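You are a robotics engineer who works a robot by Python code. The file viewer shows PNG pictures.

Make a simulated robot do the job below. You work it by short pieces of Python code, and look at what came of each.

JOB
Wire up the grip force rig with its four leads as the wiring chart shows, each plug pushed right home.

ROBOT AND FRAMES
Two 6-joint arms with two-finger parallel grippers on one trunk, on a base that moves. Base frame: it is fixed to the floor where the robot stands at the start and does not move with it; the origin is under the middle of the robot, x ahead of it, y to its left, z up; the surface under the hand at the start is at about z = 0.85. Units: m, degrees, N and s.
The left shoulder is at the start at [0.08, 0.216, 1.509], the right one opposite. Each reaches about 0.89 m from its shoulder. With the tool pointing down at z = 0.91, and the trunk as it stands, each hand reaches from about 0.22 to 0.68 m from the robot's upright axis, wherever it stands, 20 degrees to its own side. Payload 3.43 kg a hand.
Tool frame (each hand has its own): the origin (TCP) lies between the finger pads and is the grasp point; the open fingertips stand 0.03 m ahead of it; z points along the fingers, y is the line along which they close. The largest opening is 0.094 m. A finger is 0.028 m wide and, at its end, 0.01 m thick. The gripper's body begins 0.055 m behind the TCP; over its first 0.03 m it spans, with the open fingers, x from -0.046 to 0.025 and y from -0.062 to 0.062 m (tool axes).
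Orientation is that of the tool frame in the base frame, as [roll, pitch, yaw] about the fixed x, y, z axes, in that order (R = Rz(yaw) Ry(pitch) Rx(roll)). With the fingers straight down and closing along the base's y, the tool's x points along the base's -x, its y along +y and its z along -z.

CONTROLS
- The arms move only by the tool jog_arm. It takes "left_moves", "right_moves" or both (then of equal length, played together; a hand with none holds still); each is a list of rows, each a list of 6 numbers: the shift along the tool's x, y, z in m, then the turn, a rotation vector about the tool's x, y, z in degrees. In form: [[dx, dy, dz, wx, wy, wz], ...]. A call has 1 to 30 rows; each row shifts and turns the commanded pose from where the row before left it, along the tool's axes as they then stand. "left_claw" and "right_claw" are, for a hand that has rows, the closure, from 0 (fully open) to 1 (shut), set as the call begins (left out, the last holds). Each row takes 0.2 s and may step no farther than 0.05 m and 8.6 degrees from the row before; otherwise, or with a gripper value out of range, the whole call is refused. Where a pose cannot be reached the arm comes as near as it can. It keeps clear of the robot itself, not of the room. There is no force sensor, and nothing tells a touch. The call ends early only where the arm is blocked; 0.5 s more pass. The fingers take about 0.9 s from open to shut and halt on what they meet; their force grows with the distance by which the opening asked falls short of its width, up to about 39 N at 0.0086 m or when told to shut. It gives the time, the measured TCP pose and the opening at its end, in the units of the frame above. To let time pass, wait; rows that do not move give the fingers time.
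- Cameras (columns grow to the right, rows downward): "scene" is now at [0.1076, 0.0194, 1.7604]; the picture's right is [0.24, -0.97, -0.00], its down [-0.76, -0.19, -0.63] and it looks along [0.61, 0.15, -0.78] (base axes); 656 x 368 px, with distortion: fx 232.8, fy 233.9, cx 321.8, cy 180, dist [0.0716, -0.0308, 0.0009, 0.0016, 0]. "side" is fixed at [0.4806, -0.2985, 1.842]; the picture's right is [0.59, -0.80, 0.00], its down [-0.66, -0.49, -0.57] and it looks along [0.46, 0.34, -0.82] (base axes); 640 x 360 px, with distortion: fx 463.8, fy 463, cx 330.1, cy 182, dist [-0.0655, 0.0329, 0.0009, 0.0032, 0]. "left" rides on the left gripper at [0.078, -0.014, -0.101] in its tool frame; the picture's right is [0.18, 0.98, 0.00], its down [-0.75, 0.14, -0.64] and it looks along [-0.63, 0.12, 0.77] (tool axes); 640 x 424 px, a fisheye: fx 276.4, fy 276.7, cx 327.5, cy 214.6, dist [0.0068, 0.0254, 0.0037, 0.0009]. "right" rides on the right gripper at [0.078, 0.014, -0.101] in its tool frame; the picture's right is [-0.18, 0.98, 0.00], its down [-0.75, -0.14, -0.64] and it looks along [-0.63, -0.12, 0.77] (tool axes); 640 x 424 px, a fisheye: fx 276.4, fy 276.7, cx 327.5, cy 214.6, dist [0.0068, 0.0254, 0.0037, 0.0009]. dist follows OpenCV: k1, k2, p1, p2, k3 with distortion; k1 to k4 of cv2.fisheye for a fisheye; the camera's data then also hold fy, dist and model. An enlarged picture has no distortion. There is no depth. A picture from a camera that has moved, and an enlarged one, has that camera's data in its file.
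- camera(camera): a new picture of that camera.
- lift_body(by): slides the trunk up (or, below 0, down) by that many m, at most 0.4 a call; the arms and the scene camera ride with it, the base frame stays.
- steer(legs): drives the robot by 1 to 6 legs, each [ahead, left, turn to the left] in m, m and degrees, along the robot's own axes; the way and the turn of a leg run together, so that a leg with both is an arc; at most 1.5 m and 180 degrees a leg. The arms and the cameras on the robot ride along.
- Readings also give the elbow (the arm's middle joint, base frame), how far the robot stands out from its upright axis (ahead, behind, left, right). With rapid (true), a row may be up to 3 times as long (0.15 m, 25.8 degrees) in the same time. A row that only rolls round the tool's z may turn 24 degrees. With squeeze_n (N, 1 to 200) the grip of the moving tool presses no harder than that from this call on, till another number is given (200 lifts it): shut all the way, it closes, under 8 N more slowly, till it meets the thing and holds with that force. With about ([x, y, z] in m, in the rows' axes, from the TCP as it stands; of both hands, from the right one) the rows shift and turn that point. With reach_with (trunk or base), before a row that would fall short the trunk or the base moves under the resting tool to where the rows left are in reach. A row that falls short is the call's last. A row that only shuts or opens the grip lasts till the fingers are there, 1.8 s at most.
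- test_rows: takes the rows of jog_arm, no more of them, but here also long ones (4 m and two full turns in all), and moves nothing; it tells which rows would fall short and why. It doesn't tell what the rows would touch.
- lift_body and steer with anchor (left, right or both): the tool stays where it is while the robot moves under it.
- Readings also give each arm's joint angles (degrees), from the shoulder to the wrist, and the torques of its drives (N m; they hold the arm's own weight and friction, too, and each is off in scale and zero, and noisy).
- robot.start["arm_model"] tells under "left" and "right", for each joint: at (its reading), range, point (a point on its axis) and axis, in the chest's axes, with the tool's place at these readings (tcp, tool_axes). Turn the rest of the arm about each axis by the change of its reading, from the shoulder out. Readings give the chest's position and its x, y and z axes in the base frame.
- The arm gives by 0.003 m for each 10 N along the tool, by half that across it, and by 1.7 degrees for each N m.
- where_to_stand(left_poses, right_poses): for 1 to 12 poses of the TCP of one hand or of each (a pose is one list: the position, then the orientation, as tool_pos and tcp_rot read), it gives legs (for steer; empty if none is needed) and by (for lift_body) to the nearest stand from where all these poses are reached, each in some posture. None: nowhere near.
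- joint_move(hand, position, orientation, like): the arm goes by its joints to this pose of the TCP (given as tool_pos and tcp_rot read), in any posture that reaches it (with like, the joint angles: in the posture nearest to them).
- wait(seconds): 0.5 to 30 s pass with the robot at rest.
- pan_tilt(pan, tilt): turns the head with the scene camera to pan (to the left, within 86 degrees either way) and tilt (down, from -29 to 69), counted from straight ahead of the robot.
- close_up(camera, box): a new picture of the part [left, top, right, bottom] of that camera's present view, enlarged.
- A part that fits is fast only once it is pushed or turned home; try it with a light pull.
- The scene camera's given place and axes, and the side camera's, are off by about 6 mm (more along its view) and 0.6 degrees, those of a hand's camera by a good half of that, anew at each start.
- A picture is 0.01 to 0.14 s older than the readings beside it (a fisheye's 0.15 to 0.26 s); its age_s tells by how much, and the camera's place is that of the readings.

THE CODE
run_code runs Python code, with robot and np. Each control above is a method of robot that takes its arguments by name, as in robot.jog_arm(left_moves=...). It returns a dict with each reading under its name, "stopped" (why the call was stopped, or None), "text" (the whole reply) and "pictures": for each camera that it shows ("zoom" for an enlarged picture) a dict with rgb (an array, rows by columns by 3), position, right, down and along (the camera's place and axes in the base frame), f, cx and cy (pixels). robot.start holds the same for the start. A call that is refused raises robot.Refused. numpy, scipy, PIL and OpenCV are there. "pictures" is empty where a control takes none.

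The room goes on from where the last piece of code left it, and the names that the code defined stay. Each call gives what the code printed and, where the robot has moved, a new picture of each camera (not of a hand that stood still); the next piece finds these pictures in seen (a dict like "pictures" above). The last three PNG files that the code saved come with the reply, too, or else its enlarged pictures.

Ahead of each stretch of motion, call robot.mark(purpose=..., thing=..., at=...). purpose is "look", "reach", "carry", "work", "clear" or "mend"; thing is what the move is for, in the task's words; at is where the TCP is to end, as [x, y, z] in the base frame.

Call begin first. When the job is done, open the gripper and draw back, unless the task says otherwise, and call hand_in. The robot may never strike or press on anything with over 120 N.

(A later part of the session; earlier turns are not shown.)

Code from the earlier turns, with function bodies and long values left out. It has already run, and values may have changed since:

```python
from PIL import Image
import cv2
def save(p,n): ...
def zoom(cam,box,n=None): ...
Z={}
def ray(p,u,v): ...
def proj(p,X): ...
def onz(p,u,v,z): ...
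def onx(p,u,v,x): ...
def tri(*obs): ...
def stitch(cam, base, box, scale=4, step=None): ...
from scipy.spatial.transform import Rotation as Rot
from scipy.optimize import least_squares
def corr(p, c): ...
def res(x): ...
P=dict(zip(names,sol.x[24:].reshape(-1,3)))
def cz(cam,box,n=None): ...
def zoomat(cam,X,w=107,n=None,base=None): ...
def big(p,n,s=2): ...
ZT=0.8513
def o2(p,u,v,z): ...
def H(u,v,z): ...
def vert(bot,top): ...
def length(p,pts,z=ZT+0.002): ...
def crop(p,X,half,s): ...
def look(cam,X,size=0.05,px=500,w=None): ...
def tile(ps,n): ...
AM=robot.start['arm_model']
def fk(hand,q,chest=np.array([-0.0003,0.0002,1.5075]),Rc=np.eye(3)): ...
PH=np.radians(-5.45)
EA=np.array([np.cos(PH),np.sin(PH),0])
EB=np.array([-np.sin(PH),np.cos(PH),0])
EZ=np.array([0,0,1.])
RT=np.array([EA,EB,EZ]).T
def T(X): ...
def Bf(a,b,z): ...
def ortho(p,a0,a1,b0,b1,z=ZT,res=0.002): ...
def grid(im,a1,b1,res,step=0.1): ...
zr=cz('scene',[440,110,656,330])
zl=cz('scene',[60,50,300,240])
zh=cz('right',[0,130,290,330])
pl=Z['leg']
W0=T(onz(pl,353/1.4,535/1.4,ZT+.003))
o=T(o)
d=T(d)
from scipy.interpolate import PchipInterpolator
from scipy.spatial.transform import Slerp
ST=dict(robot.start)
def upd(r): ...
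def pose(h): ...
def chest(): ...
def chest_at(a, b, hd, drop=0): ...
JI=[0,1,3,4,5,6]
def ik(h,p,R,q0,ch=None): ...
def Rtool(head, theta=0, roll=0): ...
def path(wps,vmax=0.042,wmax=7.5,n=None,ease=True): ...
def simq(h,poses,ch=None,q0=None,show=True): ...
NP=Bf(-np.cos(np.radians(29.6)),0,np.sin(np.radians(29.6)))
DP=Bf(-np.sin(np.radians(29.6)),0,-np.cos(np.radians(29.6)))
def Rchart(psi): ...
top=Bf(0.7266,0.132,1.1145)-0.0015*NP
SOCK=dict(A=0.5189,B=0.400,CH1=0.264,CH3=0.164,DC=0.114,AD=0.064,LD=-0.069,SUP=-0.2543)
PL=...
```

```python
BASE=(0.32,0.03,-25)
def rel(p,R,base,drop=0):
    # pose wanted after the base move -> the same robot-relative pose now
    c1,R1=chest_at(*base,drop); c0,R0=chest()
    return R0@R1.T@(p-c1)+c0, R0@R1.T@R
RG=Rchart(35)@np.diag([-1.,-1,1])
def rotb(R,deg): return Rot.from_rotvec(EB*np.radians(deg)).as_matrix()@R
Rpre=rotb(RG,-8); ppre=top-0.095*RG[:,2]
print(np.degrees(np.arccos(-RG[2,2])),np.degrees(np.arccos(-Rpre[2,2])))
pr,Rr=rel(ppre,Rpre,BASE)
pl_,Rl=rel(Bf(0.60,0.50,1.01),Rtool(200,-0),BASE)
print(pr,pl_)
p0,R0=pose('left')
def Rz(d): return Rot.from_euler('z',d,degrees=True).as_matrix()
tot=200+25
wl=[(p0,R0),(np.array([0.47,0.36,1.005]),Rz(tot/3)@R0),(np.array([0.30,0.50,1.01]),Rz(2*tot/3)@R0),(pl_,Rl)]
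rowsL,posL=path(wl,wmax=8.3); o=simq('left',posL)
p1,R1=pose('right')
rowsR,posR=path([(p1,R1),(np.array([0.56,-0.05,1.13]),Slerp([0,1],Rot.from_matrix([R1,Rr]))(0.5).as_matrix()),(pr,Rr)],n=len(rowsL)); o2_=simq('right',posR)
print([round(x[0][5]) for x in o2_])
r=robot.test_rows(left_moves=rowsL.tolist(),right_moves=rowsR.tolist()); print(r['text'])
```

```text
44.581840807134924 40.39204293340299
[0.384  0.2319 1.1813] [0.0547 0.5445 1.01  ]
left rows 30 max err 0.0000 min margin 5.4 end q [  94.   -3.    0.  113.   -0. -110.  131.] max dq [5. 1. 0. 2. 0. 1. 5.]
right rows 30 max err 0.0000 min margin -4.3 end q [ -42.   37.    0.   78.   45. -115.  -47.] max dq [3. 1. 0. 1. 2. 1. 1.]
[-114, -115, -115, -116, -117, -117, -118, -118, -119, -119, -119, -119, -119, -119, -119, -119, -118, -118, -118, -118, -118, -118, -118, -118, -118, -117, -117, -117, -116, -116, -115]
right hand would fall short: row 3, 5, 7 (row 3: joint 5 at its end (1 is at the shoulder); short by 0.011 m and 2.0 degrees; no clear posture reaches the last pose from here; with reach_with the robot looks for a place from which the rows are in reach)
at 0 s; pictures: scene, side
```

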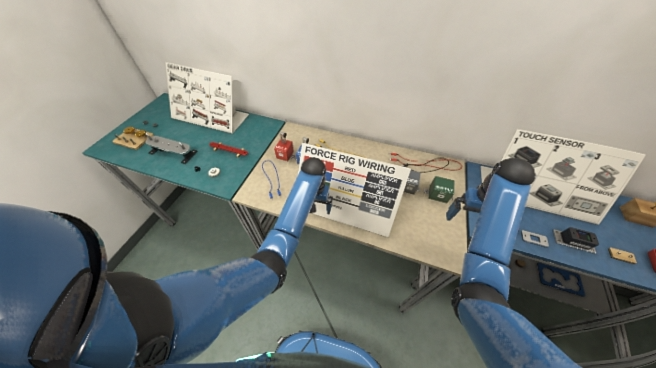

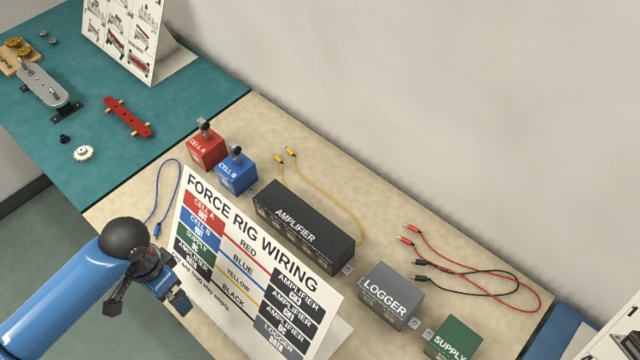

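```python
def jpath(h,qs,n,ease=True,ch=None):
    c,Rc=ch if ch is not None else chest()
    qs=np.array(qs,float); seg=np.abs(np.diff(qs,axis=0)).max(1); s=np.r_[0,np.cumsum(seg)]
    f=PchipInterpolator(s,qs) if len(qs)>2 else (lambda t: qs[0]+np.outer(t/s[-1],qs[1]-qs[0]))
    v=np.ones(n)
    if ease: v[0]=v[-1]=0.35; v[1]=v[-2]=0.75
    t=np.r_[0,np.cumsum(v)]/v.sum()*s[-1]
    ps=[fk(h,q,c,Rc)[1:] for q in f(t)]
    return torows(ps),ps
def torows(ps):
    return np.array([np.r_[ps[i][1].T@(ps[i+1][0]-ps[i][0]),np.degrees(Rot.from_matrix(ps[i][1].T@ps[i+1][1]).as_rotvec())] for i in range(len(ps)-1)])
Rpre=rotb(RG,-14); pr,Rr=rel(ppre,Rpre,BASE)
qr,e,m=ik('right',pr,Rr,[-42,37,0,78,45,-110,-47]); print(qr,e,m)
rowsR,posR=jpath('right',[ST['right_joint angles'],qr],30)
print(np.linalg.norm(rowsR[:,:3],axis=1).max(),np.linalg.norm(rowsR[:,3:],axis=1).max(),np.linalg.norm(rowsL[:,3:],axis=1).max())
print([round(float(np.linalg.norm(a[0]-b[0])),2) for a,b in zip(posL,posR)])
r=robot.test_rows(left_moves=rowsL.tolist(),right_moves=rowsR.tolist()); print(r['text'])
```

```text
[ -42.3113   34.4665    0.       82.9231   41.9548 -113.4623  -49.0332] 5.429818081650704e-10 1.537708335825684
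0.022704414190099775 4.089995916695016 7.975179499683234
[0.5, 0.51, 0.51, 0.51, 0.51, 0.51, 0.51, 0.51, 0.51, 0.51, 0.51, 0.51, 0.51, 0.51, 0.51, 0.51, 0.51, 0.5, 0.5, 0.5, 0.49, 0.49, 0.49, 0.49, 0.48, 0.48, 0.48, 0.48, 0.48, 0.48, 0.49]
every row is in reach
at 0 s; pictures: scene, side
```

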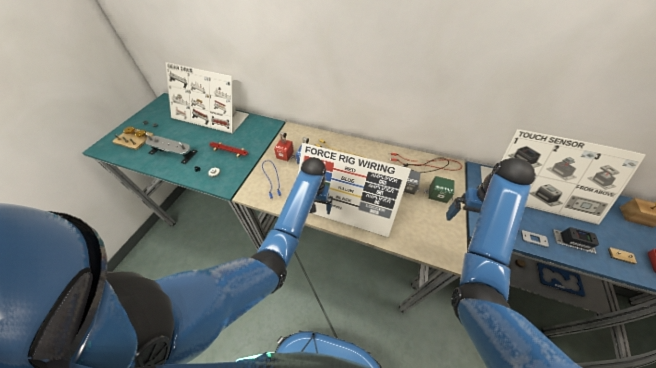

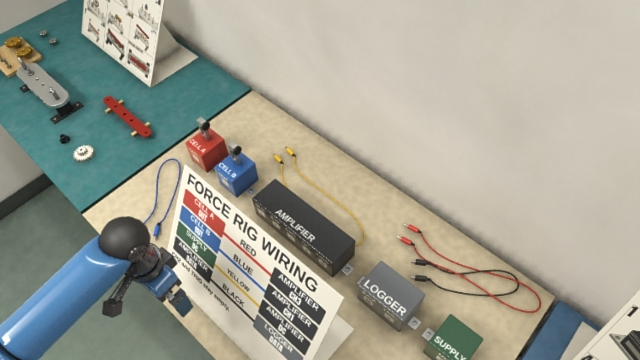

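```python
def claw(op): return float(np.clip(1-op/0.0942,0,1))
def show():
    for h in('left','right'):
        p,R=pose(h); print(h,'T',T(p),'open',ST[h+'_opening'],'q',np.round(ST[h+'_joint angles'],1))
    print('chest',T(ST['chest position']),'hd',np.degrees(np.arctan2(ST['chest axes'][0][1],ST['chest axes'][0][0])-PH).round(2),'base',ST['robot x, y, heading'],'t',ST['t'])
robot.mark(purpose='reach',thing='wiring chart (right hand) and blue lead (left hand)',at=ppre.tolist())
r=upd(robot.jog_arm(left_moves=rowsL.tolist(),right_moves=rowsR.tolist(),left_claw=claw(0.028),right_claw=claw(0.04)))
print(r['text']); show(); print(pose('left')[0]-pl_,pose('right')[0]-pr)
```

```text
t: 6.4
left_tool_pos: [0.0555, 0.5436, 1.0094]
left_tcp_rot: [179.8, -0.3, 44.9]
left_opening: 0.028
left_joint angles: [94.5, -3.1, 0.0, 112.4, 0.3, -109.2, 130.5]
left_joint torques: [0.24, 5.1, 0.79, 5.54, 0.14, -0.16, 0.22]
left_elbow: [0.0809, 0.2337, 1.1456]
right_tool_pos: [0.3836, 0.2327, 1.1814]
right_tcp_rot: [161.3, 33.2, -75.7]
right_opening: 0.0404
right_joint angles: [-42.5, 34.5, 0.0, 83.0, 41.7, -113.4, -48.9]
right_joint torques: [0.32, 19.2, 0.45, 6.52, 0.67, 0.32, 0.11]
right_elbow: [0.2547, -0.0556, 1.2318]
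left joints allow a turn about the tool's z of: [300.0, -40.0]
right joints allow a turn about the tool's z of: [220.0, -120.0]
trunk travel left (down, up): [-0.84, 0.0]
robot x, y, heading: [0.0017, 0.004, 0.0]
stands out: [0.539, 0.332, 0.635, 0.314]
chest position: [-0.0007, 0.0006, 1.5075]
chest axes: [[1.0, 0.0, 0.0], [0.0, 1.0, -0.0002], [0.0, 0.0002, 1.0]]
head pan, tilt: [14.1, 51.2]
left T [0.0036 0.5464 1.0094] open 0.028 q [  94.5   -3.1    0.   112.4    0.3 -109.2  130.5]
right T [0.3598 0.2681 1.1814] open 0.0404 q [ -42.5   34.5    0.    83.    41.7 -113.4  -48.9]
chest [-0.0008  0.0005  1.5075] hd 5.45 base [0.0017, 0.004, 0.0] t 6.4
[ 0.0008 -0.0009 -0.0006] [-0.0004  0.0008  0.0001]
at 6 s; pictures: scene, right, left, side
```

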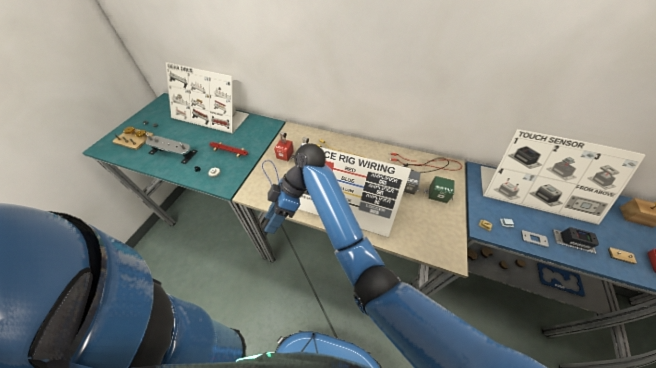

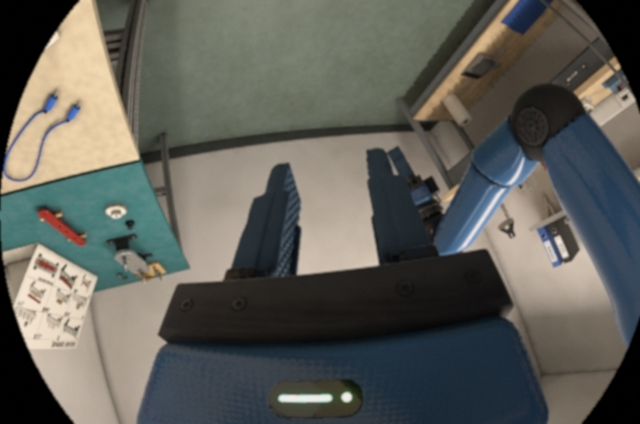

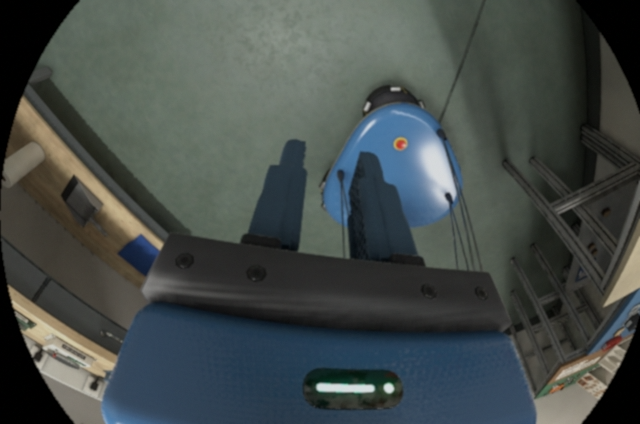

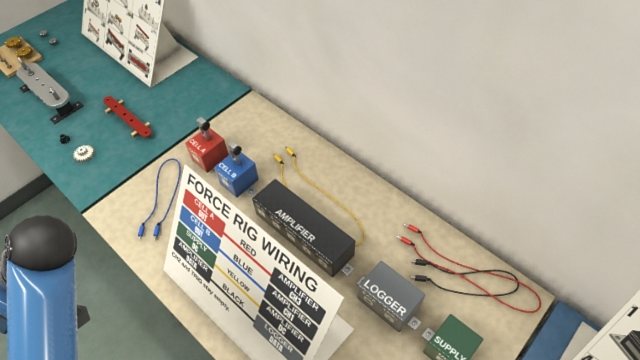

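```python
Z['w1']=cz('left',[400,60,640,424],'a.png')
Z['w2']=cz('left',[300,70,500,280]); big(Z['w2'],'b.png',1.5)
Z['w3']=cz('scene',[200,300,420,368]); big(Z['w3'],'c.png',1.5)
print([ (Z[k]['f'],Z[k]['cx'],Z[k]['cy']) for k in('w1','w2','w3')], Z['w1']['position'],Z['w1']['along'],Z['w1']['right'])
```

```text
[(149.2, 319.8, 319.8), (681.8, 87.4, 451.6), (713.1, 363.5, -268.4)] [0.0976 0.6076 1.11  ] [-0.3592 -0.5319 -0.7668] [ 0.8253 -0.5644  0.0049]
at 6 s; pictures: a.png, b.png, c.png
```

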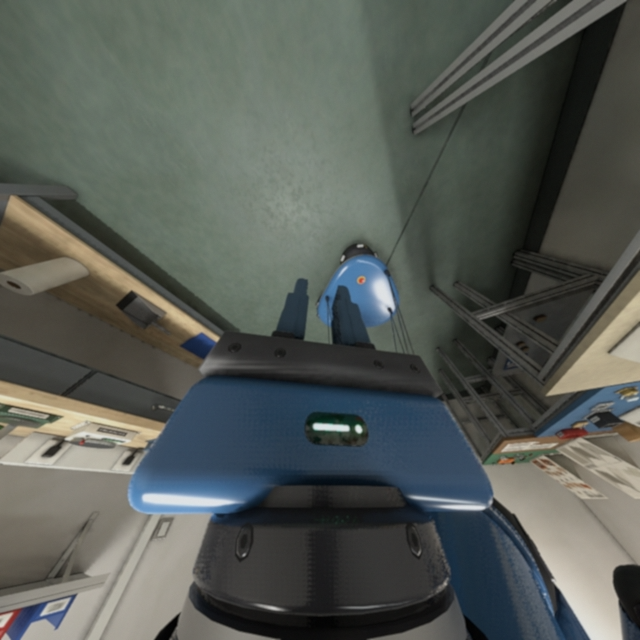

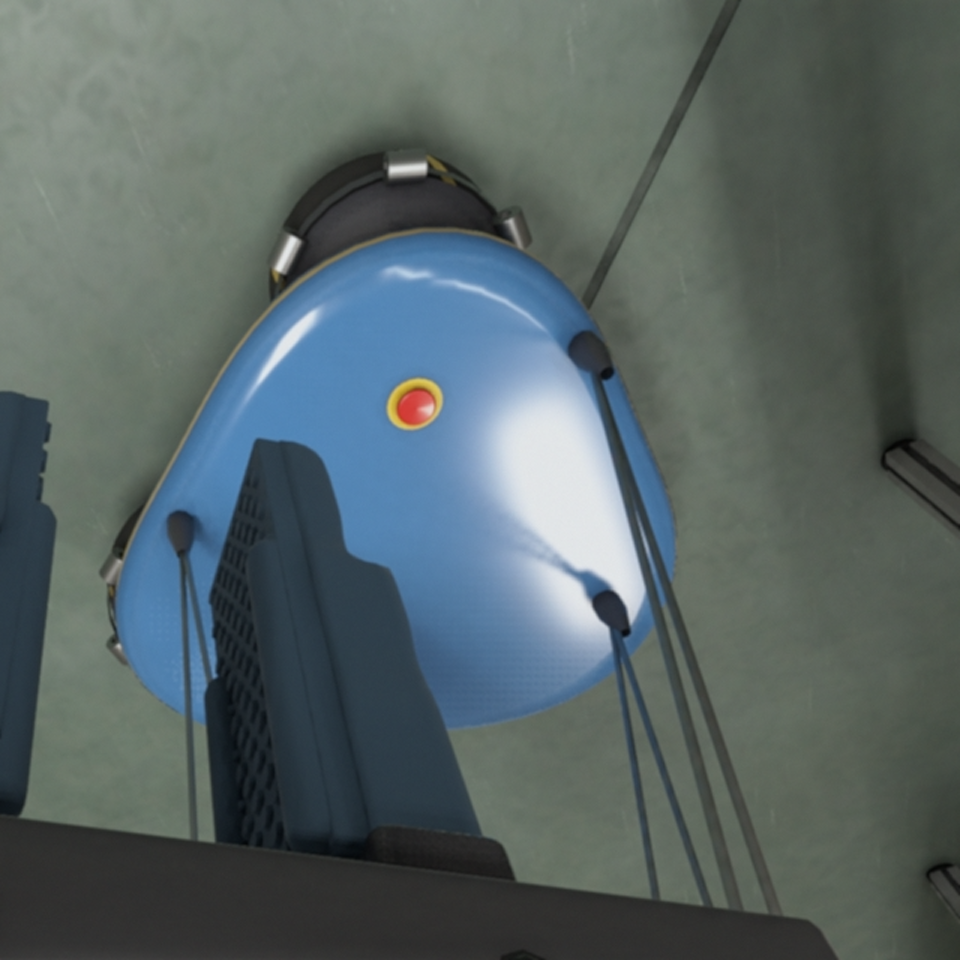

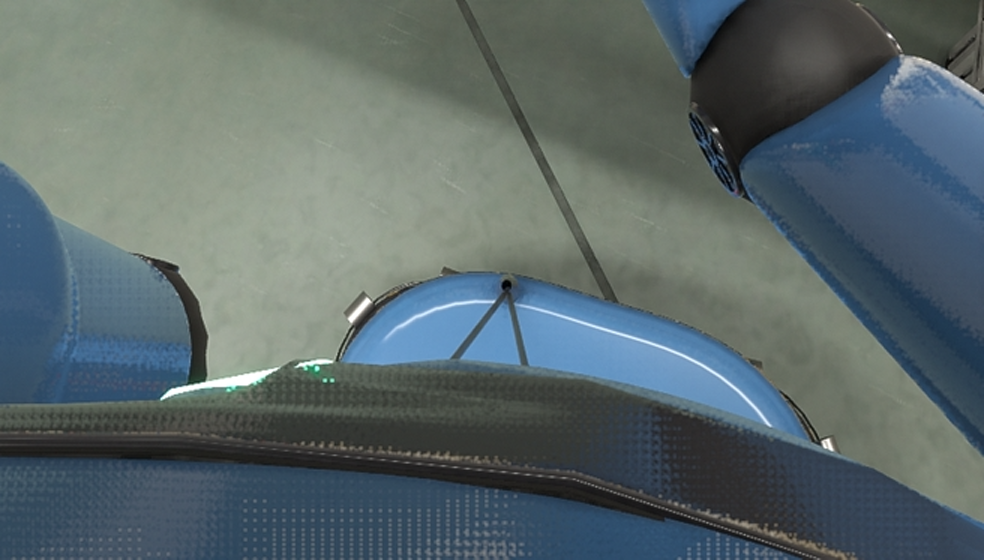

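```python
w2,w3=Z['w2'],Z['w3']
A1,e=tri((w2,600/1.5,372/1.5),(w3,508/1.5,287/1.5)); print('anchor FL',A1,e)
for uv in [(620,632),(181,550)]: print('anchor',onz(w2,uv[0]/1.5,uv[1]/1.5,A1[2]))
def plane(p,a,b):
    o,d1=ray(p,*a); _,d2=ray(p,*b); n=np.cross(d1,d2); return n/np.linalg.norm(n),o
for la in [(735,905),(777,912)]:
  for sb in [(455,358),(525,364)]:
    n1,o1=plane(w2,(600/1.5,372/1.5),(la[0]/1.5,la[1]/1.5)); n2,o2_=plane(w3,(508/1.5,287/1.5),(sb[0]/1.5,sb[1]/1.5))
    d=np.cross(n1,n2); d/=d[2]; print(la,sb,A1+d*(0.83-A1[2]),A1+d*(1.2-A1[2]))
w1=Z['w1']
for uv in [(412,100),(414,134),(432,288),(455,284)]: print('leg foot',T(onz(w1,*uv,0.0)))
print([onz(w2,u/1.5,v/1.5,0.15) for u,v in [(675,540),(650,450),(580,295),(420,230),(120,600)]])
```

```text
anchor FL [0.2228 0.1096 0.319 ] [0.0018, 0.0018]
anchor [ 0.1521 -0.1641  0.319 ]
anchor [-0.1498  0.1584  0.319 ]
(735, 905) (455, 358) [0.1093 0.1154 0.83  ] [0.0271 0.1197 1.2   ]
(735, 905) (525, 364) [0.1003 0.0318 0.83  ] [ 0.0117 -0.0246  1.2   ]
(777, 912) (455, 358) [0.1259 0.107  0.83  ] [0.0558 0.1052 1.2   ]
(777, 912) (525, 364) [0.1226 0.0445 0.83  ] [ 0.0501 -0.0026  1.2   ]
leg foot [0.5485 0.6947 0.    ]
leg foot [0.5441 0.5893 0.    ]
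leg foot [ 0.5706 -0.3535  0.    ]
leg foot [ 0.7367 -0.4046  0.    ]
[array([ 0.2536, -0.2359,  0.15  ]), array([ 0.263 , -0.1099,  0.15  ]), array([0.256 , 0.0881, 0.15  ]), array([0.1567, 0.2266, 0.15  ]), array([-0.2971,  0.0449,  0.15  ])]
at 6 s; pictures: none, as the robot has not moved
```

```python
def leg_to(a,b,hd):
    c0,R0=chest(); c1,R1=chest_at(a,b,hd)
    d=R0.T@(c1-c0); M=R0.T@R1; th=np.arctan2(M[1,0],M[0,0])
    s,c=(np.sin(th)/th,(1-np.cos(th))/th) if abs(th)>1e-6 else (1,0)
    v=np.linalg.solve([[s,-c],[c,s]],d[:2]); return [float(v[0]),float(v[1]),float(np.degrees(th))]
lg=leg_to(*BASE); print(lg)
robot.mark(purpose='reach',thing='wiring chart',at=ppre.tolist())
r=upd(robot.steer(legs=[lg])); print(r['text']); show()
```

```text
[0.3147853437963777, 0.08448959816113424, -30.450000000000003]
t: 10.1
left_tool_pos: [0.647, 0.4402, 1.0094]
left_tcp_rot: [179.9, 0.1, 14.7]
left_opening: 0.028
left_joint angles: [94.2, -3.1, 0.0, 112.3, 0.0, -109.3, 130.8]
left_joint torques: [0.82, 5.39, 0.27, 5.42, 0.17, -0.17, 0.26]
left_elbow: [0.5061, 0.1616, 1.1444]
right_tool_pos: [0.7722, 0.0047, 1.1824]
right_tcp_rot: [161.2, 33.4, -106.2]
right_opening: 0.0404
right_joint angles: [-42.4, 34.5, 0.0, 82.9, 41.8, -113.4, -48.9]
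right_joint torques: [-0.2, 18.66, 0.69, 6.04, 0.66, 0.23, 0.03]
right_elbow: [0.5126, -0.175, 1.23]
trunk travel left (down, up): [-0.84, 0.0]
robot x, y, heading: [0.3207, -0.0016, -30.4]
stands out: [0.54, 0.4, 0.636, 0.349]
chest position: [0.3228, -0.0002, 1.5089]
chest axes: [[0.8628, -0.5056, -0.0008], [0.5056, 0.8628, -0.0002], [0.0008, -0.0002, 1.0]]
head pan, tilt: [14.1, 51.3]
left T [0.6023 0.4997 1.0094] open 0.028 q [  94.2   -3.1    0.   112.3    0.  -109.3  130.8]
right T [0.7683 0.078  1.1824] open 0.0404 q [ -42.4   34.5    0.    82.9   41.8 -113.4  -48.9]
chest [0.3214 0.0305 1.5089] hd -24.92 base [0.3207, -0.0016, -30.4] t 10.1
at 10 s; pictures: scene, right, left, side
```

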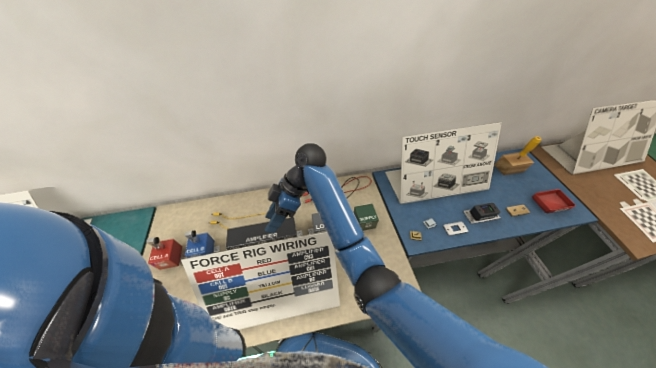

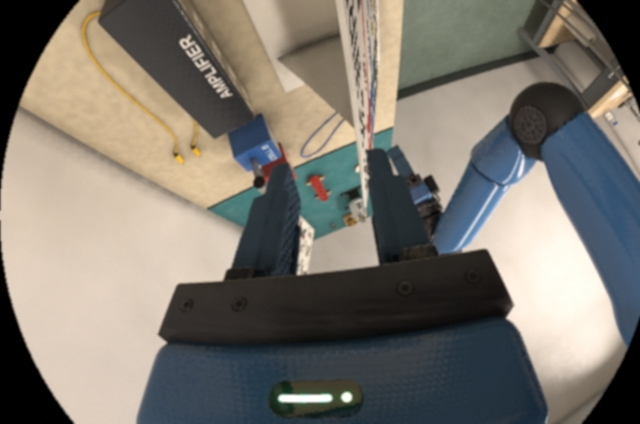

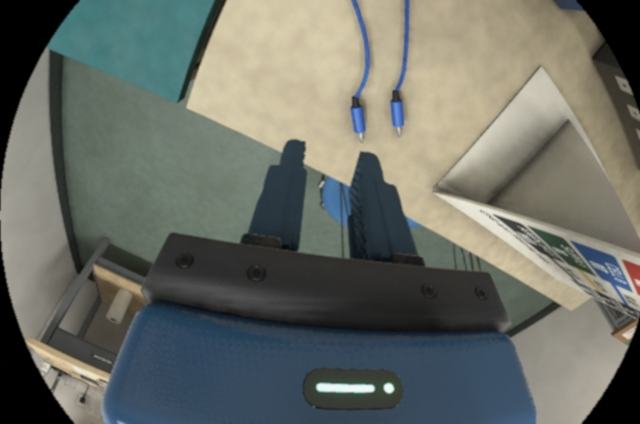

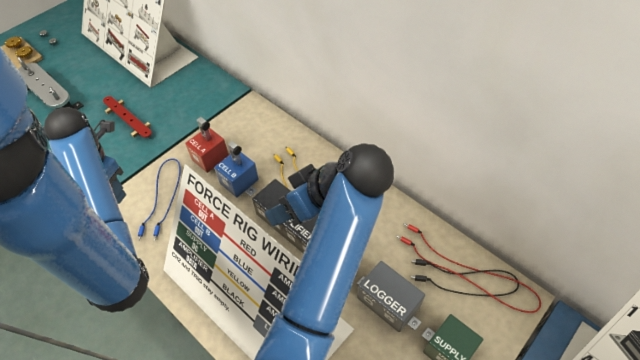

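```python
def overlay(p,pts,n,s=1.5,lines=None):
    im=cv2.resize(p['rgb'],None,fx=s,fy=s,interpolation=cv2.INTER_CUBIC)
    for X in pts:
        u,v=(proj(p,X)+0.5)*s-0.5
        if abs(u)<5000 and abs(v)<5000: cv2.drawMarker(im,(int(round(u)),int(round(v))),(255,0,255),cv2.MARKER_CROSS,10,1)
    Image.fromarray(im).save(n)
p=cz('right',[250,20,450,260]); overlay(p,[Bf(0.7266,b,1.1145) for b in np.arange(0.0,0.35,0.03)]+[P['cTL']],'a.png')
p2=cz('left',[310,60,440,170]); overlay(p2,[P['bLtip'],P['bRtip']],'b.png')
wr=[pose('right'),(top-0.045*RG[:,2],rotb(RG,-4)),(top+0.003*RG[:,2],RG)]
rowsR,posR=path(wr,vmax=0.025,wmax=4); o=simq('right',posR)
print(robot.test_rows(right_moves=rowsR.tolist())['text'])
```

```text
right rows 7 max err 0.0000 min margin 1.6 end q [ -48.   34.    0.   68.   46. -107.  -45.] max dq [1. 0. 0. 3. 1. 2. 1.]
every row is in reach
at 10 s; pictures: scene, side, a.png, b.png
```

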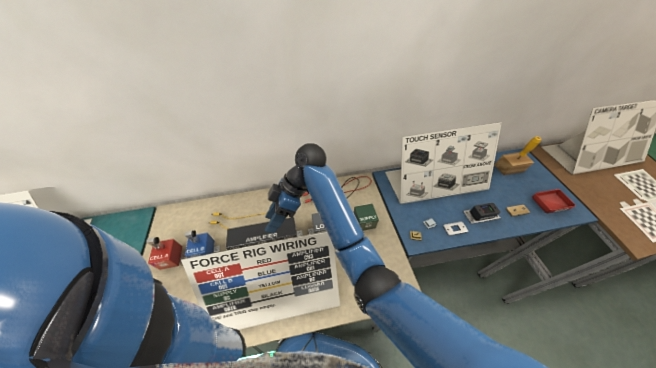

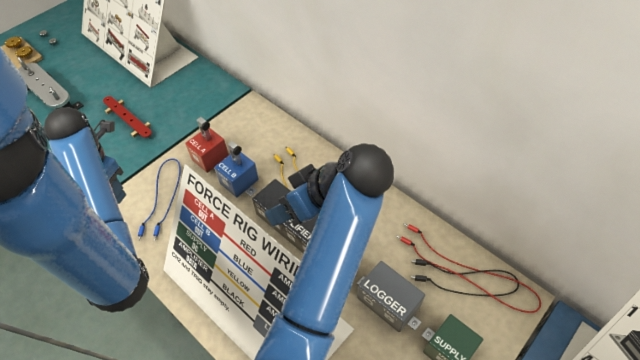

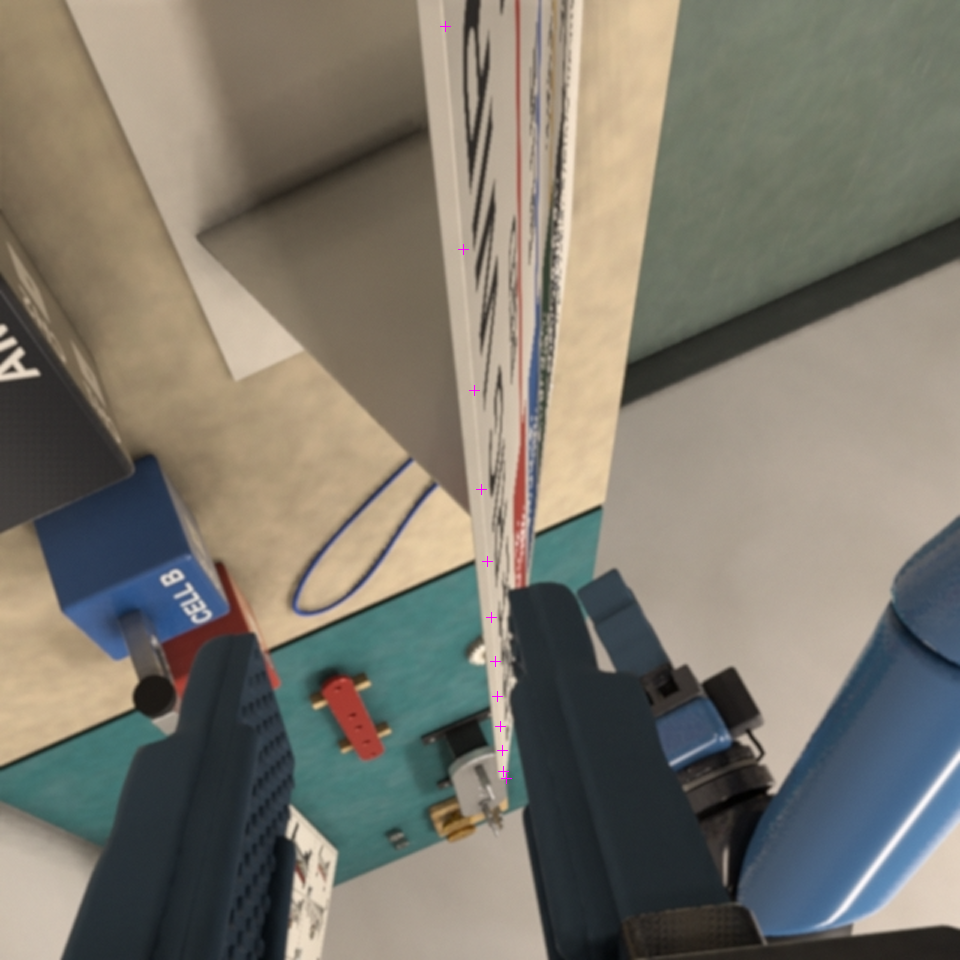

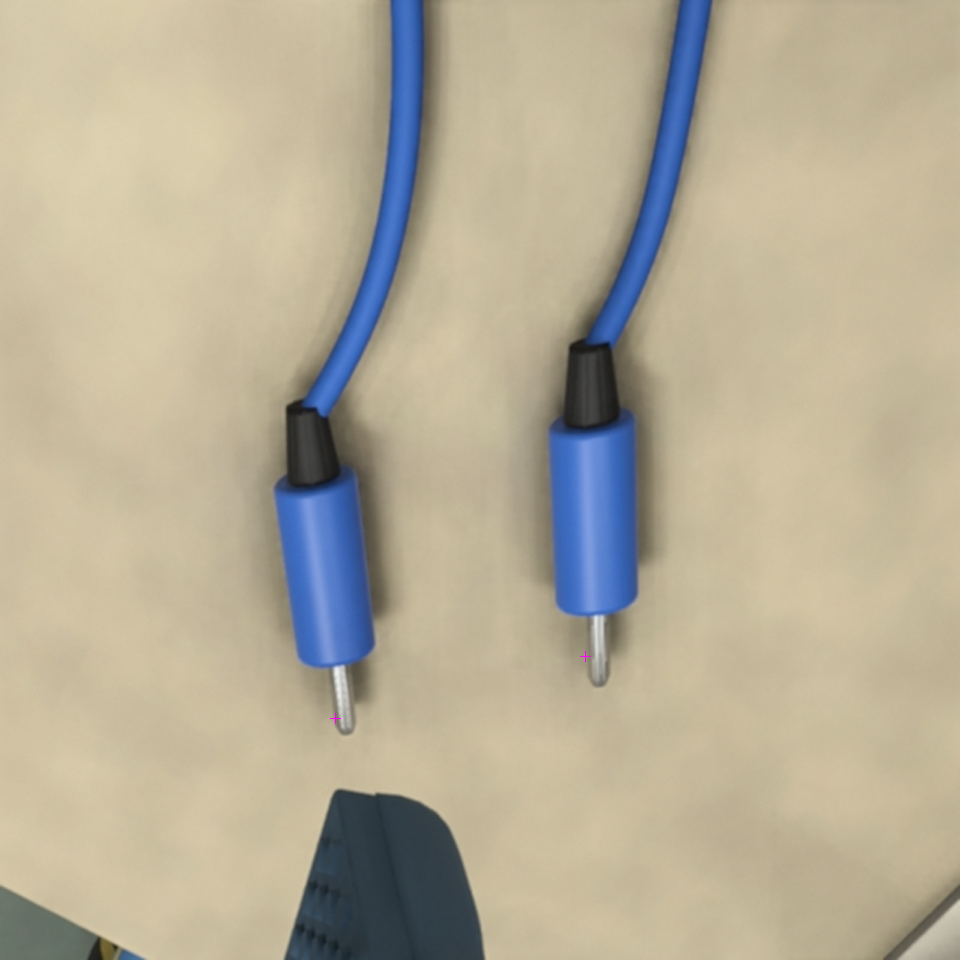

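```python
robot.mark(purpose='reach',thing='wiring chart',at=wr[-1][0].tolist())
r=upd(robot.jog_arm(right_moves=rowsR.tolist())); show()
tq0=np.array(ST['right_joint torques'])
side0=cz('side',[140,200,320,320])
r=upd(robot.jog_arm(right_moves=[[0]*6],right_claw=1.0)); show(); print(tq0,ST['right_joint torques'])
side1=cz('side',[140,200,320,320])
Image.fromarray(np.vstack([side0['rgb'],side1['rgb']])).save('a.png')
```

```text
left T [0.6009 0.5007 1.0095] open 0.028 q [  94.2   -3.1    0.   112.3    0.  -109.3  130.8]
right T [0.7255 0.1355 1.1108] open 0.0404 q [ -48.1   33.8    0.    68.1   45.8 -106.9  -45.3]
chest [0.3202 0.0297 1.5095] hd -24.92 base [0.3206, -0.0016, -30.4] t 11.9
left T [0.6009 0.5008 1.0095] open 0.028 q [  94.2   -3.     0.   112.3    0.  -109.3  130.8]
right T [0.726  0.1355 1.1107] open 0.0069 q [ -48.1   33.8    0.    67.9   45.8 -106.9  -45.4]
chest [0.3203 0.0298 1.5095] hd -24.92 base [0.3207, -0.0016, -30.4] t 12.9
[-0.36 19.19  0.46  6.8   0.8   0.1   0.02] [-0.23, 18.86, 0.49, 6.19, 0.83, -0.01, -0.02]
at 13 s; pictures: scene, right, side, a.png
```

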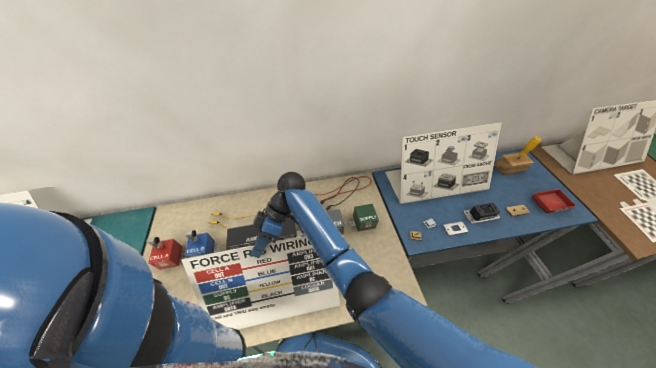

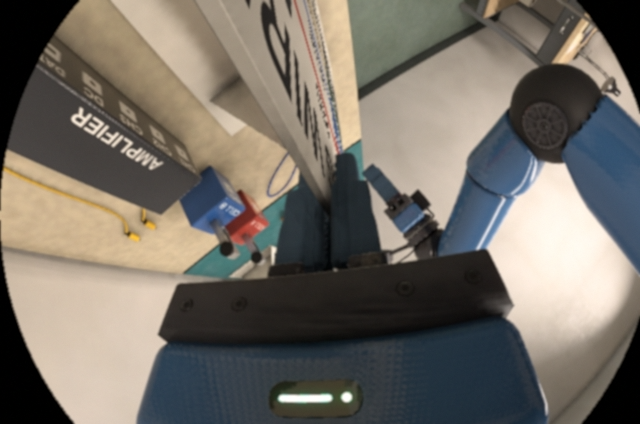

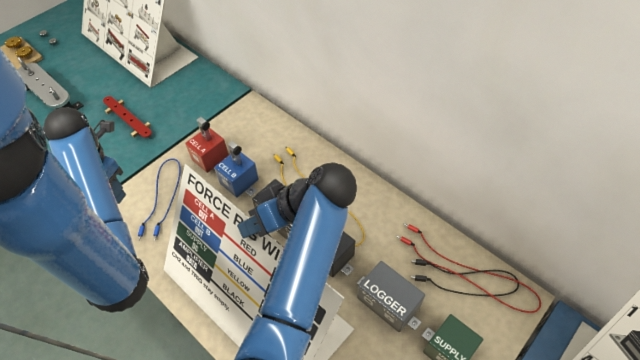

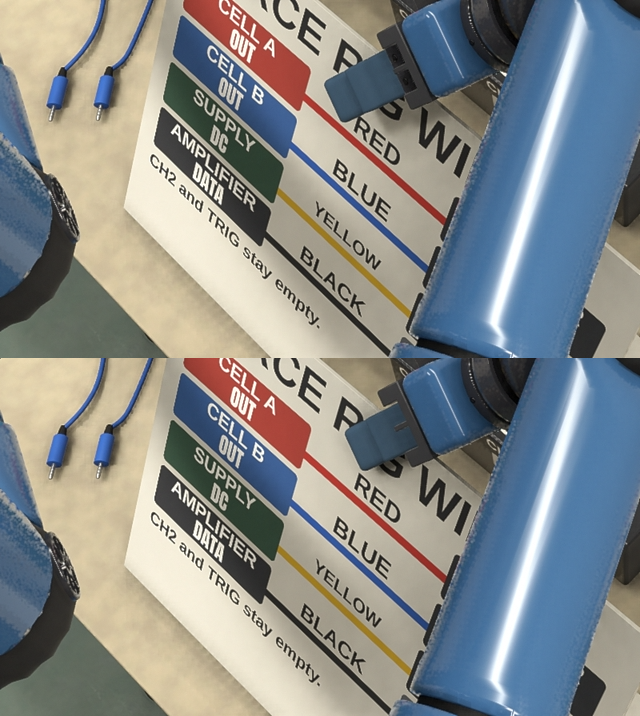

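```python
pG,RGm=pose('right')
robot.mark(purpose='carry',thing='wiring chart',at=(pG+[0,0,0.006]).tolist())
d=RGm.T@np.array([0,0,0.003])
r=upd(robot.jog_arm(right_moves=[list(d)+[0,0,0]]*2)); show(); print(pose('right')[0]-pG,ST['right_joint torques'])
side2=cz('side',[140,200,320,320])
Image.fromarray(np.vstack([side1['rgb'],side2['rgb']])).save('a.png')
g=lambda p:cv2.cvtColor(p['rgb'],cv2.COLOR_RGB2GRAY).astype(np.float32)
for a,b in((side0,side1),(side1,side2)):
    print(cv2.phaseCorrelate(g(a)[100:330,150:380],g(b)[100:330,150:380]),cv2.phaseCorrelate(g(a)[0:130,30:140],g(b)[0:130,30:140]))
```

```text
left T [0.6009 0.5008 1.0095] open 0.028 q [  94.2   -3.     0.   112.3    0.  -109.3  130.8]
right T [0.7257 0.1349 1.1169] open 0.0069 q [ -48.1   33.7    0.    69.4   46.  -107.6  -44.6]
chest [0.3203 0.0299 1.5095] hd -24.92 base [0.3206, -0.0016, -30.4] t 13.8
[-0.0004 -0.0005  0.0062] [0.0, 20.66, 0.96, 7.4, 1.24, 0.1, 0.09]
((0.3144369275988197, -0.35460509009440955), 0.9514976920021905) ((0.012951809036614748, 0.5113015086375725), 0.9957508990794053)
((1.578726293768426, -4.712619648195471), 0.4382969684071011) ((-0.003861774564725806, 0.49479017722586605), 0.997118144682896)
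at 14 s; pictures: scene, right, side, a.png
```

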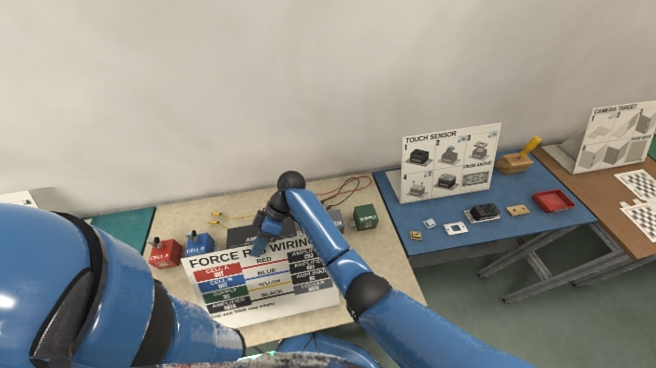

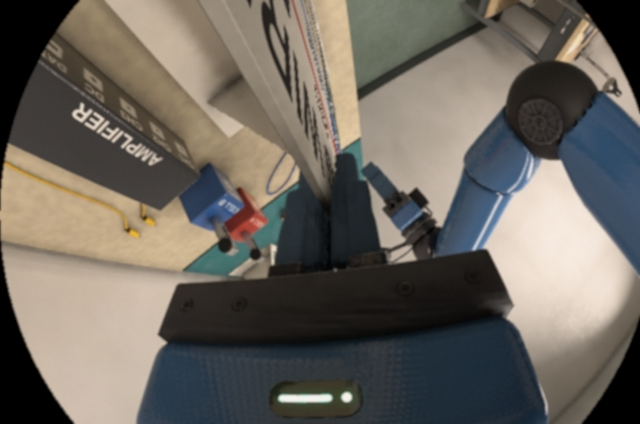

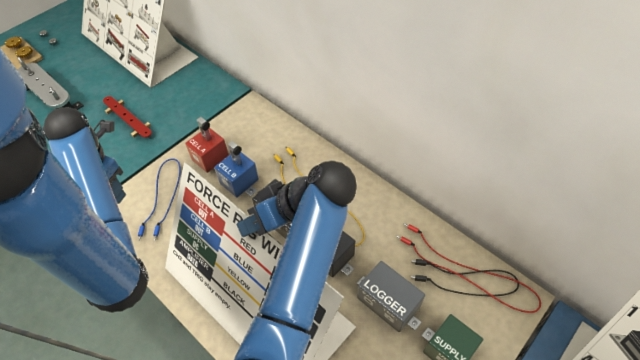

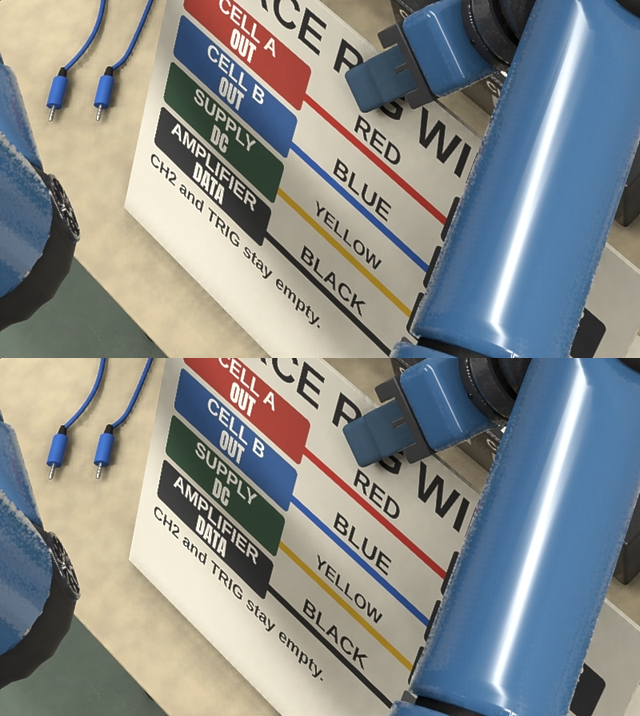

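```python
CH=np.array([Bf(a,b,z) for b in np.linspace(-0.0775,0.342,5) for a,z in [(0.7266,1.1145),(0.5787,0.8513),(0.7694,0.8513)]])
CHt=(CH-pG)@RGm
p1,R1=pose('right'); c0,Rc0=chest(); sh=c0+Rc0@np.array(AM['right']['point'][1])
print('shoulder',T(sh))
def swing(p,R,deg):
    M=Rz(deg); return sh+M@(p-sh),M@R
pU=pG+Bf(-0.005,-0.01,0.115); RU=rotb(RGm,-11)
wps=[(p1,R1),(pG+Bf(-0.005,0,0.06),rotb(RGm,-4)),swing(pU,RU,-4)]
for dg,ex in ((-25,3),(-50,6),(-75,6),(-100,3),(-118,0)):
    p_,R_=swing(pU,RU,dg); wps.append((p_,Rz(ex)@R_))
rowsR,posR=path(wps,vmax=0.047); o=simq('right',posR)
for i,((p_,R_),(q,e,m)) in enumerate(zip(posR,o)):
    C=np.array([T(x) for x in CHt@R_.T+p_]); k=C[:,0].argmax()
    print(i,T(p_),'m %.1f'%m,'zmin %.3f'%C[:,2].min(),'far',C[k],'near axis %.2f'%np.linalg.norm(C[:,:2]-T(c0)[:2],axis=1).min())
print(C[[0,1,2,-3,-2,-1]])
print(robot.test_rows(right_moves=rowsR[:30].tolist())['text'])
```

```text
shoulder [ 0.3017 -0.1992  1.5097]
right rows 28 max err 0.0000 min margin -4.9 end q [  69.   35.    0.   91.   45. -117.  -36.] max dq [5. 1. 0. 8. 1. 4. 4.]
0 [0.7257 0.1349 1.1169] m 7.7 zmin 0.857 far [0.7705 0.3415 0.8578] near axis 0.26
1 [0.7229 0.1353 1.1337] m 5.9 zmin 0.871 far [0.7725 0.3418 0.8754] near axis 0.26
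2 [0.721  0.1355 1.1665] m 2.9 zmin 0.898 far [0.781  0.342  0.9104] near axis 0.27
3 [0.7305 0.1184 1.2099] m -0.7 zmin 0.932 far [0.8172 0.3215 0.9588] near axis 0.30
4 [0.7475 0.086  1.2257] m -2.2 zmin 0.943 far [0.8581 0.2832 0.9793] near axis 0.33
5 [0.7676 0.0496 1.2257] m -2.5 zmin 0.943 far [0.8923 0.2382 0.9793] near axis 0.34
6 [0.7897 0.0076 1.2257] m -2.7 zmin 0.943 far [0.9278 0.1867 0.9793] near axis 0.37
7 [ 0.8085 -0.037   1.2257] m -2.9 zmin 0.943 far [0.9592 0.1316 0.9793] near axis 0.39
8 [ 0.8189 -0.0815  1.2257] m -3.3 zmin 0.943 far [0.9814 0.0757 0.9793] near axis 0.41
9 [ 0.8221 -0.1258  1.2257] m -4.0 zmin 0.943 far [0.996  0.0188 0.9793] near axis 0.42
10 [ 0.8237 -0.1713  1.2257] m -4.5 zmin 0.943 far [ 1.0079 -0.0401  0.9793] near axis 0.44
11 [ 0.8238 -0.2172  1.2257] m -4.9 zmin 0.943 far [ 1.0173 -0.1001  0.9793] near axis 0.46
12 [ 0.8226 -0.2623  1.2257] m -4.9 zmin 0.943 far [ 1.0243 -0.1601  0.9793] near axis 0.48
13 [ 0.8203 -0.3057  1.2257] m -4.6 zmin 0.943 far [ 1.0291 -0.2189  0.9793] near axis 0.50
14 [ 0.814  -0.3482  1.2257] m -4.1 zmin 0.943 far [ 1.0293 -0.2792  0.9793] near axis 0.52
15 [ 0.7997 -0.3914  1.2257] m -4.1 zmin 0.943 far [ 1.0201 -0.3409  0.9793] near axis 0.53
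16 [ 0.7795 -0.4338  1.2257] m -4.3 zmin 0.943 far [ 1.0035 -0.4022  0.9793] near axis 0.54
17 [ 0.7558 -0.4742  1.2257] m -4.5 zmin 0.943 far [ 0.9815 -0.4618  0.9793] near axis 0.55
18 [ 0.7305 -0.5111  1.2257] m -4.5 zmin 0.943 far [ 0.9566 -0.5179  0.9793] near axis 0.56
19 [ 0.7042 -0.5447  1.2257] m -4.3 zmin 0.943 far [ 0.9286 -0.5724  0.9793] near axis 0.57
20 [ 0.6734 -0.5778  1.2257] m -4.0 zmin 0.943 far [ 0.8942 -0.6267  0.9793] near axis 0.57
21 [ 0.639  -0.6092  1.2257] m -3.8 zmin 0.943 far [ 0.8541 -0.6789  0.9793] near axis 0.58
22 [ 0.6021 -0.6374  1.2257] m -3.6 zmin 0.943 far [ 0.8096 -0.7273  0.9793] near axis 0.58
23 [ 0.5638 -0.6609  1.2257] m -3.4 zmin 0.943 far [ 0.7776 -0.5836  0.943 ] near axis 0.58
24 [ 0.5249 -0.6793  1.2257] m -3.2 zmin 0.943 far [ 0.7452 -0.6232  0.943 ] near axis 0.58
25 [ 0.4839 -0.696   1.2257] m -2.9 zmin 0.943 far [ 0.7087 -0.6619  0.943 ] near axis 0.58
26 [ 0.4409 -0.7102  1.2257] m -2.5 zmin 0.943 far [ 0.668  -0.6985  0.943 ] near axis 0.57
27 [ 0.4074 -0.7187  1.2257] m -2.3 zmin 0.943 far [ 0.6348 -0.7238  0.943 ] near axis 0.57
28 [ 0.3915 -0.7219  1.2257] m -2.2 zmin 0.943 far [ 0.6185 -0.7349  0.943 ] near axis 0.57
[[ 0.2035 -0.6218  1.2295]
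 [ 0.2481 -0.5379  0.943 ]
 [ 0.1602 -0.7032  0.9793]
 [ 0.5739 -0.8187  1.2295]
 [ 0.6185 -0.7349  0.943 ]
 [ 0.5306 -0.9002  0.9793]]
right hand would fall short: row 3, 4, 7, 9, 10, 12, 16, 18, 23 (row 3: joint 5 at its end (1 is at the shoulder); short by 0.007 m and 1.0 degrees; no clear posture reaches the last pose from here; it does with the base 0.0 m ahead and 0.1 to the left; it does with the tool turned by [-9.0, 9.0, -8.0] degrees about the base axes; with reach_with the robot looks for a place from which the rows are in reach)
at 14 s; pictures: scene, side
```

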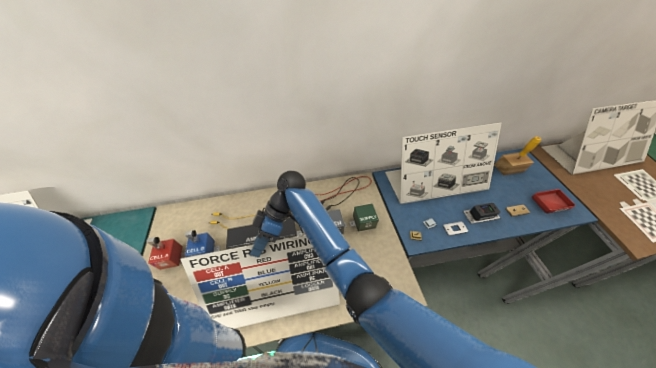

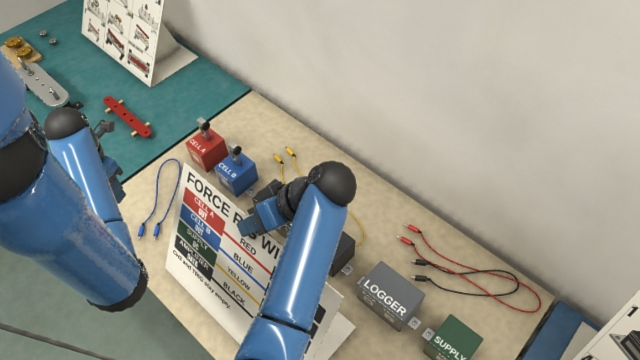

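```python
CH=np.array([Bf(a,b,z) for b in np.linspace(-0.0775,0.342,11) for a,z in [(0.7266,1.1145),(0.5787,0.8513),(0.674,0.8513),(0.7694,0.8513)]])
CHt=(CH-pG)@RGm
def sdbox(X,lo,hi):
    lo=np.array(lo);hi=np.array(hi); q=np.abs(X-(lo+hi)/2)-(hi-lo)/2
    return np.linalg.norm(np.maximum(q,0),axis=-1)+np.minimum(q.max(-1),0)
BOX=dict(table=([0.527,-0.368,0.8],[1.124,0.627,ZT]),amp=([0.828,0.037,ZT],[0.904,0.293,0.925]),log=([0.828,-0.152,ZT],[0.904,-0.036,0.925]),sup=([0.828,-0.292,ZT],[0.904,-0.216,0.925]),
 cB=([0.828,0.366,ZT],[0.904,0.434,0.925]),cA=([0.828,0.485,ZT],[0.904,0.553,0.925]),pB=([0.86,0.385,ZT],[0.89,0.415,1.0]),pA=([0.86,0.504,ZT],[0.89,0.534,1.0]),
 blue=([0.69,-1.2,0.8],[1.124,-0.375,0.86]),sens=([0.74,-1.2,0.8],[0.86,-0.55,0.92]),bch=([0.93,-0.87,0.8],[1.124,-0.435,1.0]),bch2=([1.0,-0.87,0.8],[1.124,-0.435,1.12]),wall=([1.13,-2,0],[2,2,3]))
def clear(C): return {k:float(sdbox(C,*v).min()) for k,v in BOX.items()}
qG=np.array(ST['right_joint angles']); up_t=RGm.T@Rot.from_rotvec(EB*np.radians(8)).apply(EZ)
qs=[qG]; qprev=qG.copy()
for q1 in (-46,-30,-10,10,30,50,68):
    def f(x):
        q=np.r_[q1,x[0],0,x[1:]]; _,t,R=fk('right',q,c0,Rc0); C=(CHt@R.T+t)@RT
        r=[(R@up_t-EZ)[:2]*1.0,[max(0,abs(q[5])-111.5)*0.2],(q-qprev)[1:]*0.002]
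        r.append([max(0,0.03-v)*40 for v in clear(C).values()])
        if q1>60: r.append([max(0,C[:,0].max()-0.62)*10])
        return np.concatenate(r)
    s=least_squares(f,qprev[[1,3,4,5,6]],x_scale=10); q=np.r_[q1,s.x[0],0,s.x[1:]]; qs.append(q); qprev=q
    _,t,R=fk('right',q,c0,Rc0); C=(CHt@R.T+t)@RT; cl=clear(C); k=min(cl,key=cl.get)
    print(np.round(q),T(t),'tilt %.1f'%np.degrees(np.arccos((R@up_t)[2])),k,round(cl[k],3),C[:,2].min().round(3))
```

```text
[ -46.   28.    0.   88.   45. -112.  -38.] [0.713  0.1048 1.1582] tilt 1.5 table 0.03 0.881
[ -30.   37.    0.   87.   44. -112.  -29.] [ 0.8334 -0.0185  1.2313] tilt 0.3 amp 0.03 0.953
code26:22: RuntimeWarning: invalid value encountered in arccos
  print(np.round(q),T(t),'tilt %.1f'%np.degrees(np.arccos((R@up_t)[2])),k,round(cl[k],3),C[:,2].min().round(3))
[ -10.   37.    0.   86.   44. -112.  -28.] [ 0.8646 -0.2124  1.2324] tilt nan log 0.03 0.955
[  10.   30.    0.   97.   46. -112.  -23.] [ 0.7986 -0.3781  1.2264] tilt 2.4 bch 0.03 0.946
[  30.   27.    0.   99.   44. -112.  -25.] [ 0.6933 -0.5283  1.2012] tilt 0.1 bch 0.03 0.924
[  50.   30.    0.   98.   43. -112.  -21.] [ 0.561  -0.6609  1.227 ] tilt 0.1 sens 0.03 0.949
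[  68.   30.    0.   98.   41. -109.  -18.] [ 0.4012 -0.7309  1.2283] tilt 0.2 blue 0.114 0.95
at 14 s; pictures: none, as the robot has not moved
```

```python
QW=[qG,[-46,30,0,88,45,-111.5,-37],[-32,31,0,95,44.5,-111.5,-26],[-10,30,0,98,44.5,-111.5,-22],[10,29,0,100,44.5,-111.5,-21],[40,29,0,100,43,-111,-20],[68,30,0,98,41,-109,-18]]
def jpath2(h,qs,n):
    c,Rc=chest(); qs=np.array(qs,float); Ps=[fk(h,q,c,Rc)[1] for q in qs]
    s=np.r_[0,np.cumsum(np.linalg.norm(np.diff(Ps,axis=0),axis=1))]
    f=PchipInterpolator(s,qs); v=np.ones(n); v[[0,-1]]=0.3; v[[1,-2]]=0.6; v[[2,-3]]=0.85
    t=np.r_[0,np.cumsum(v)]/v.sum()*s[-1]; ps=[fk(h,q,c,Rc)[1:] for q in f(t)]
    return torows(ps),ps
rowsR,posR=jpath2('right',QW,28)
print(np.linalg.norm(rowsR[:,:3],axis=1).max(),np.linalg.norm(rowsR[:,3:],axis=1).max())
mins=[]
for t,R in posR:
    C=(CHt@R.T+t)@RT; cl=clear(C); k=min(cl,key=cl.get); mins.append((k,round(cl[k],3),round(float(np.linalg.norm(C[:,:2]-T(c0)[:2],axis=1).min()),2)))
print(mins)
tx=robot.test_rows(right_moves=rowsR.tolist())['text']; print(tx)
if 'every row' in tx and min(m[1] for m in mins[2:])>0.018 and np.linalg.norm(rowsR[:,:3],axis=1).max()<0.05:
    robot.mark(purpose='carry',thing='wiring chart, held aside to free the sockets',at=posR[-1][0].tolist())
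    r=upd(robot.jog_arm(right_moves=rowsR.tolist())); show()
```

```text
0.049823222491588534 7.797651699033341
[('table', 0.007, 0.26), ('table', 0.016, 0.27), ('amp', 0.026, 0.28), ('amp', 0.009, 0.29), ('amp', 0.025, 0.3), ('amp', 0.027, 0.32), ('amp', 0.03, 0.33), ('amp', 0.026, 0.34), ('amp', 0.027, 0.35), ('amp', 0.028, 0.37), ('log', 0.027, 0.38), ('log', 0.028, 0.39), ('log', 0.028, 0.4), ('log', 0.031, 0.42), ('sup', 0.029, 0.43), ('bch', 0.001, 0.44), ('bch', -0.018, 0.45), ('bch', -0.019, 0.46), ('bch', -0.001, 0.47), ('bch', 0.017, 0.48), ('bch', 0.041, 0.49), ('sens', 0.031, 0.5), ('sens', 0.03, 0.5), ('sens', 0.029, 0.51), ('sens', 0.029, 0.51), ('sens', 0.044, 0.52), ('sens', 0.078, 0.52), ('blue', 0.102, 0.53), ('blue', 0.11, 0.53)]
every row is in reach
at 14 s; pictures: scene, side
```

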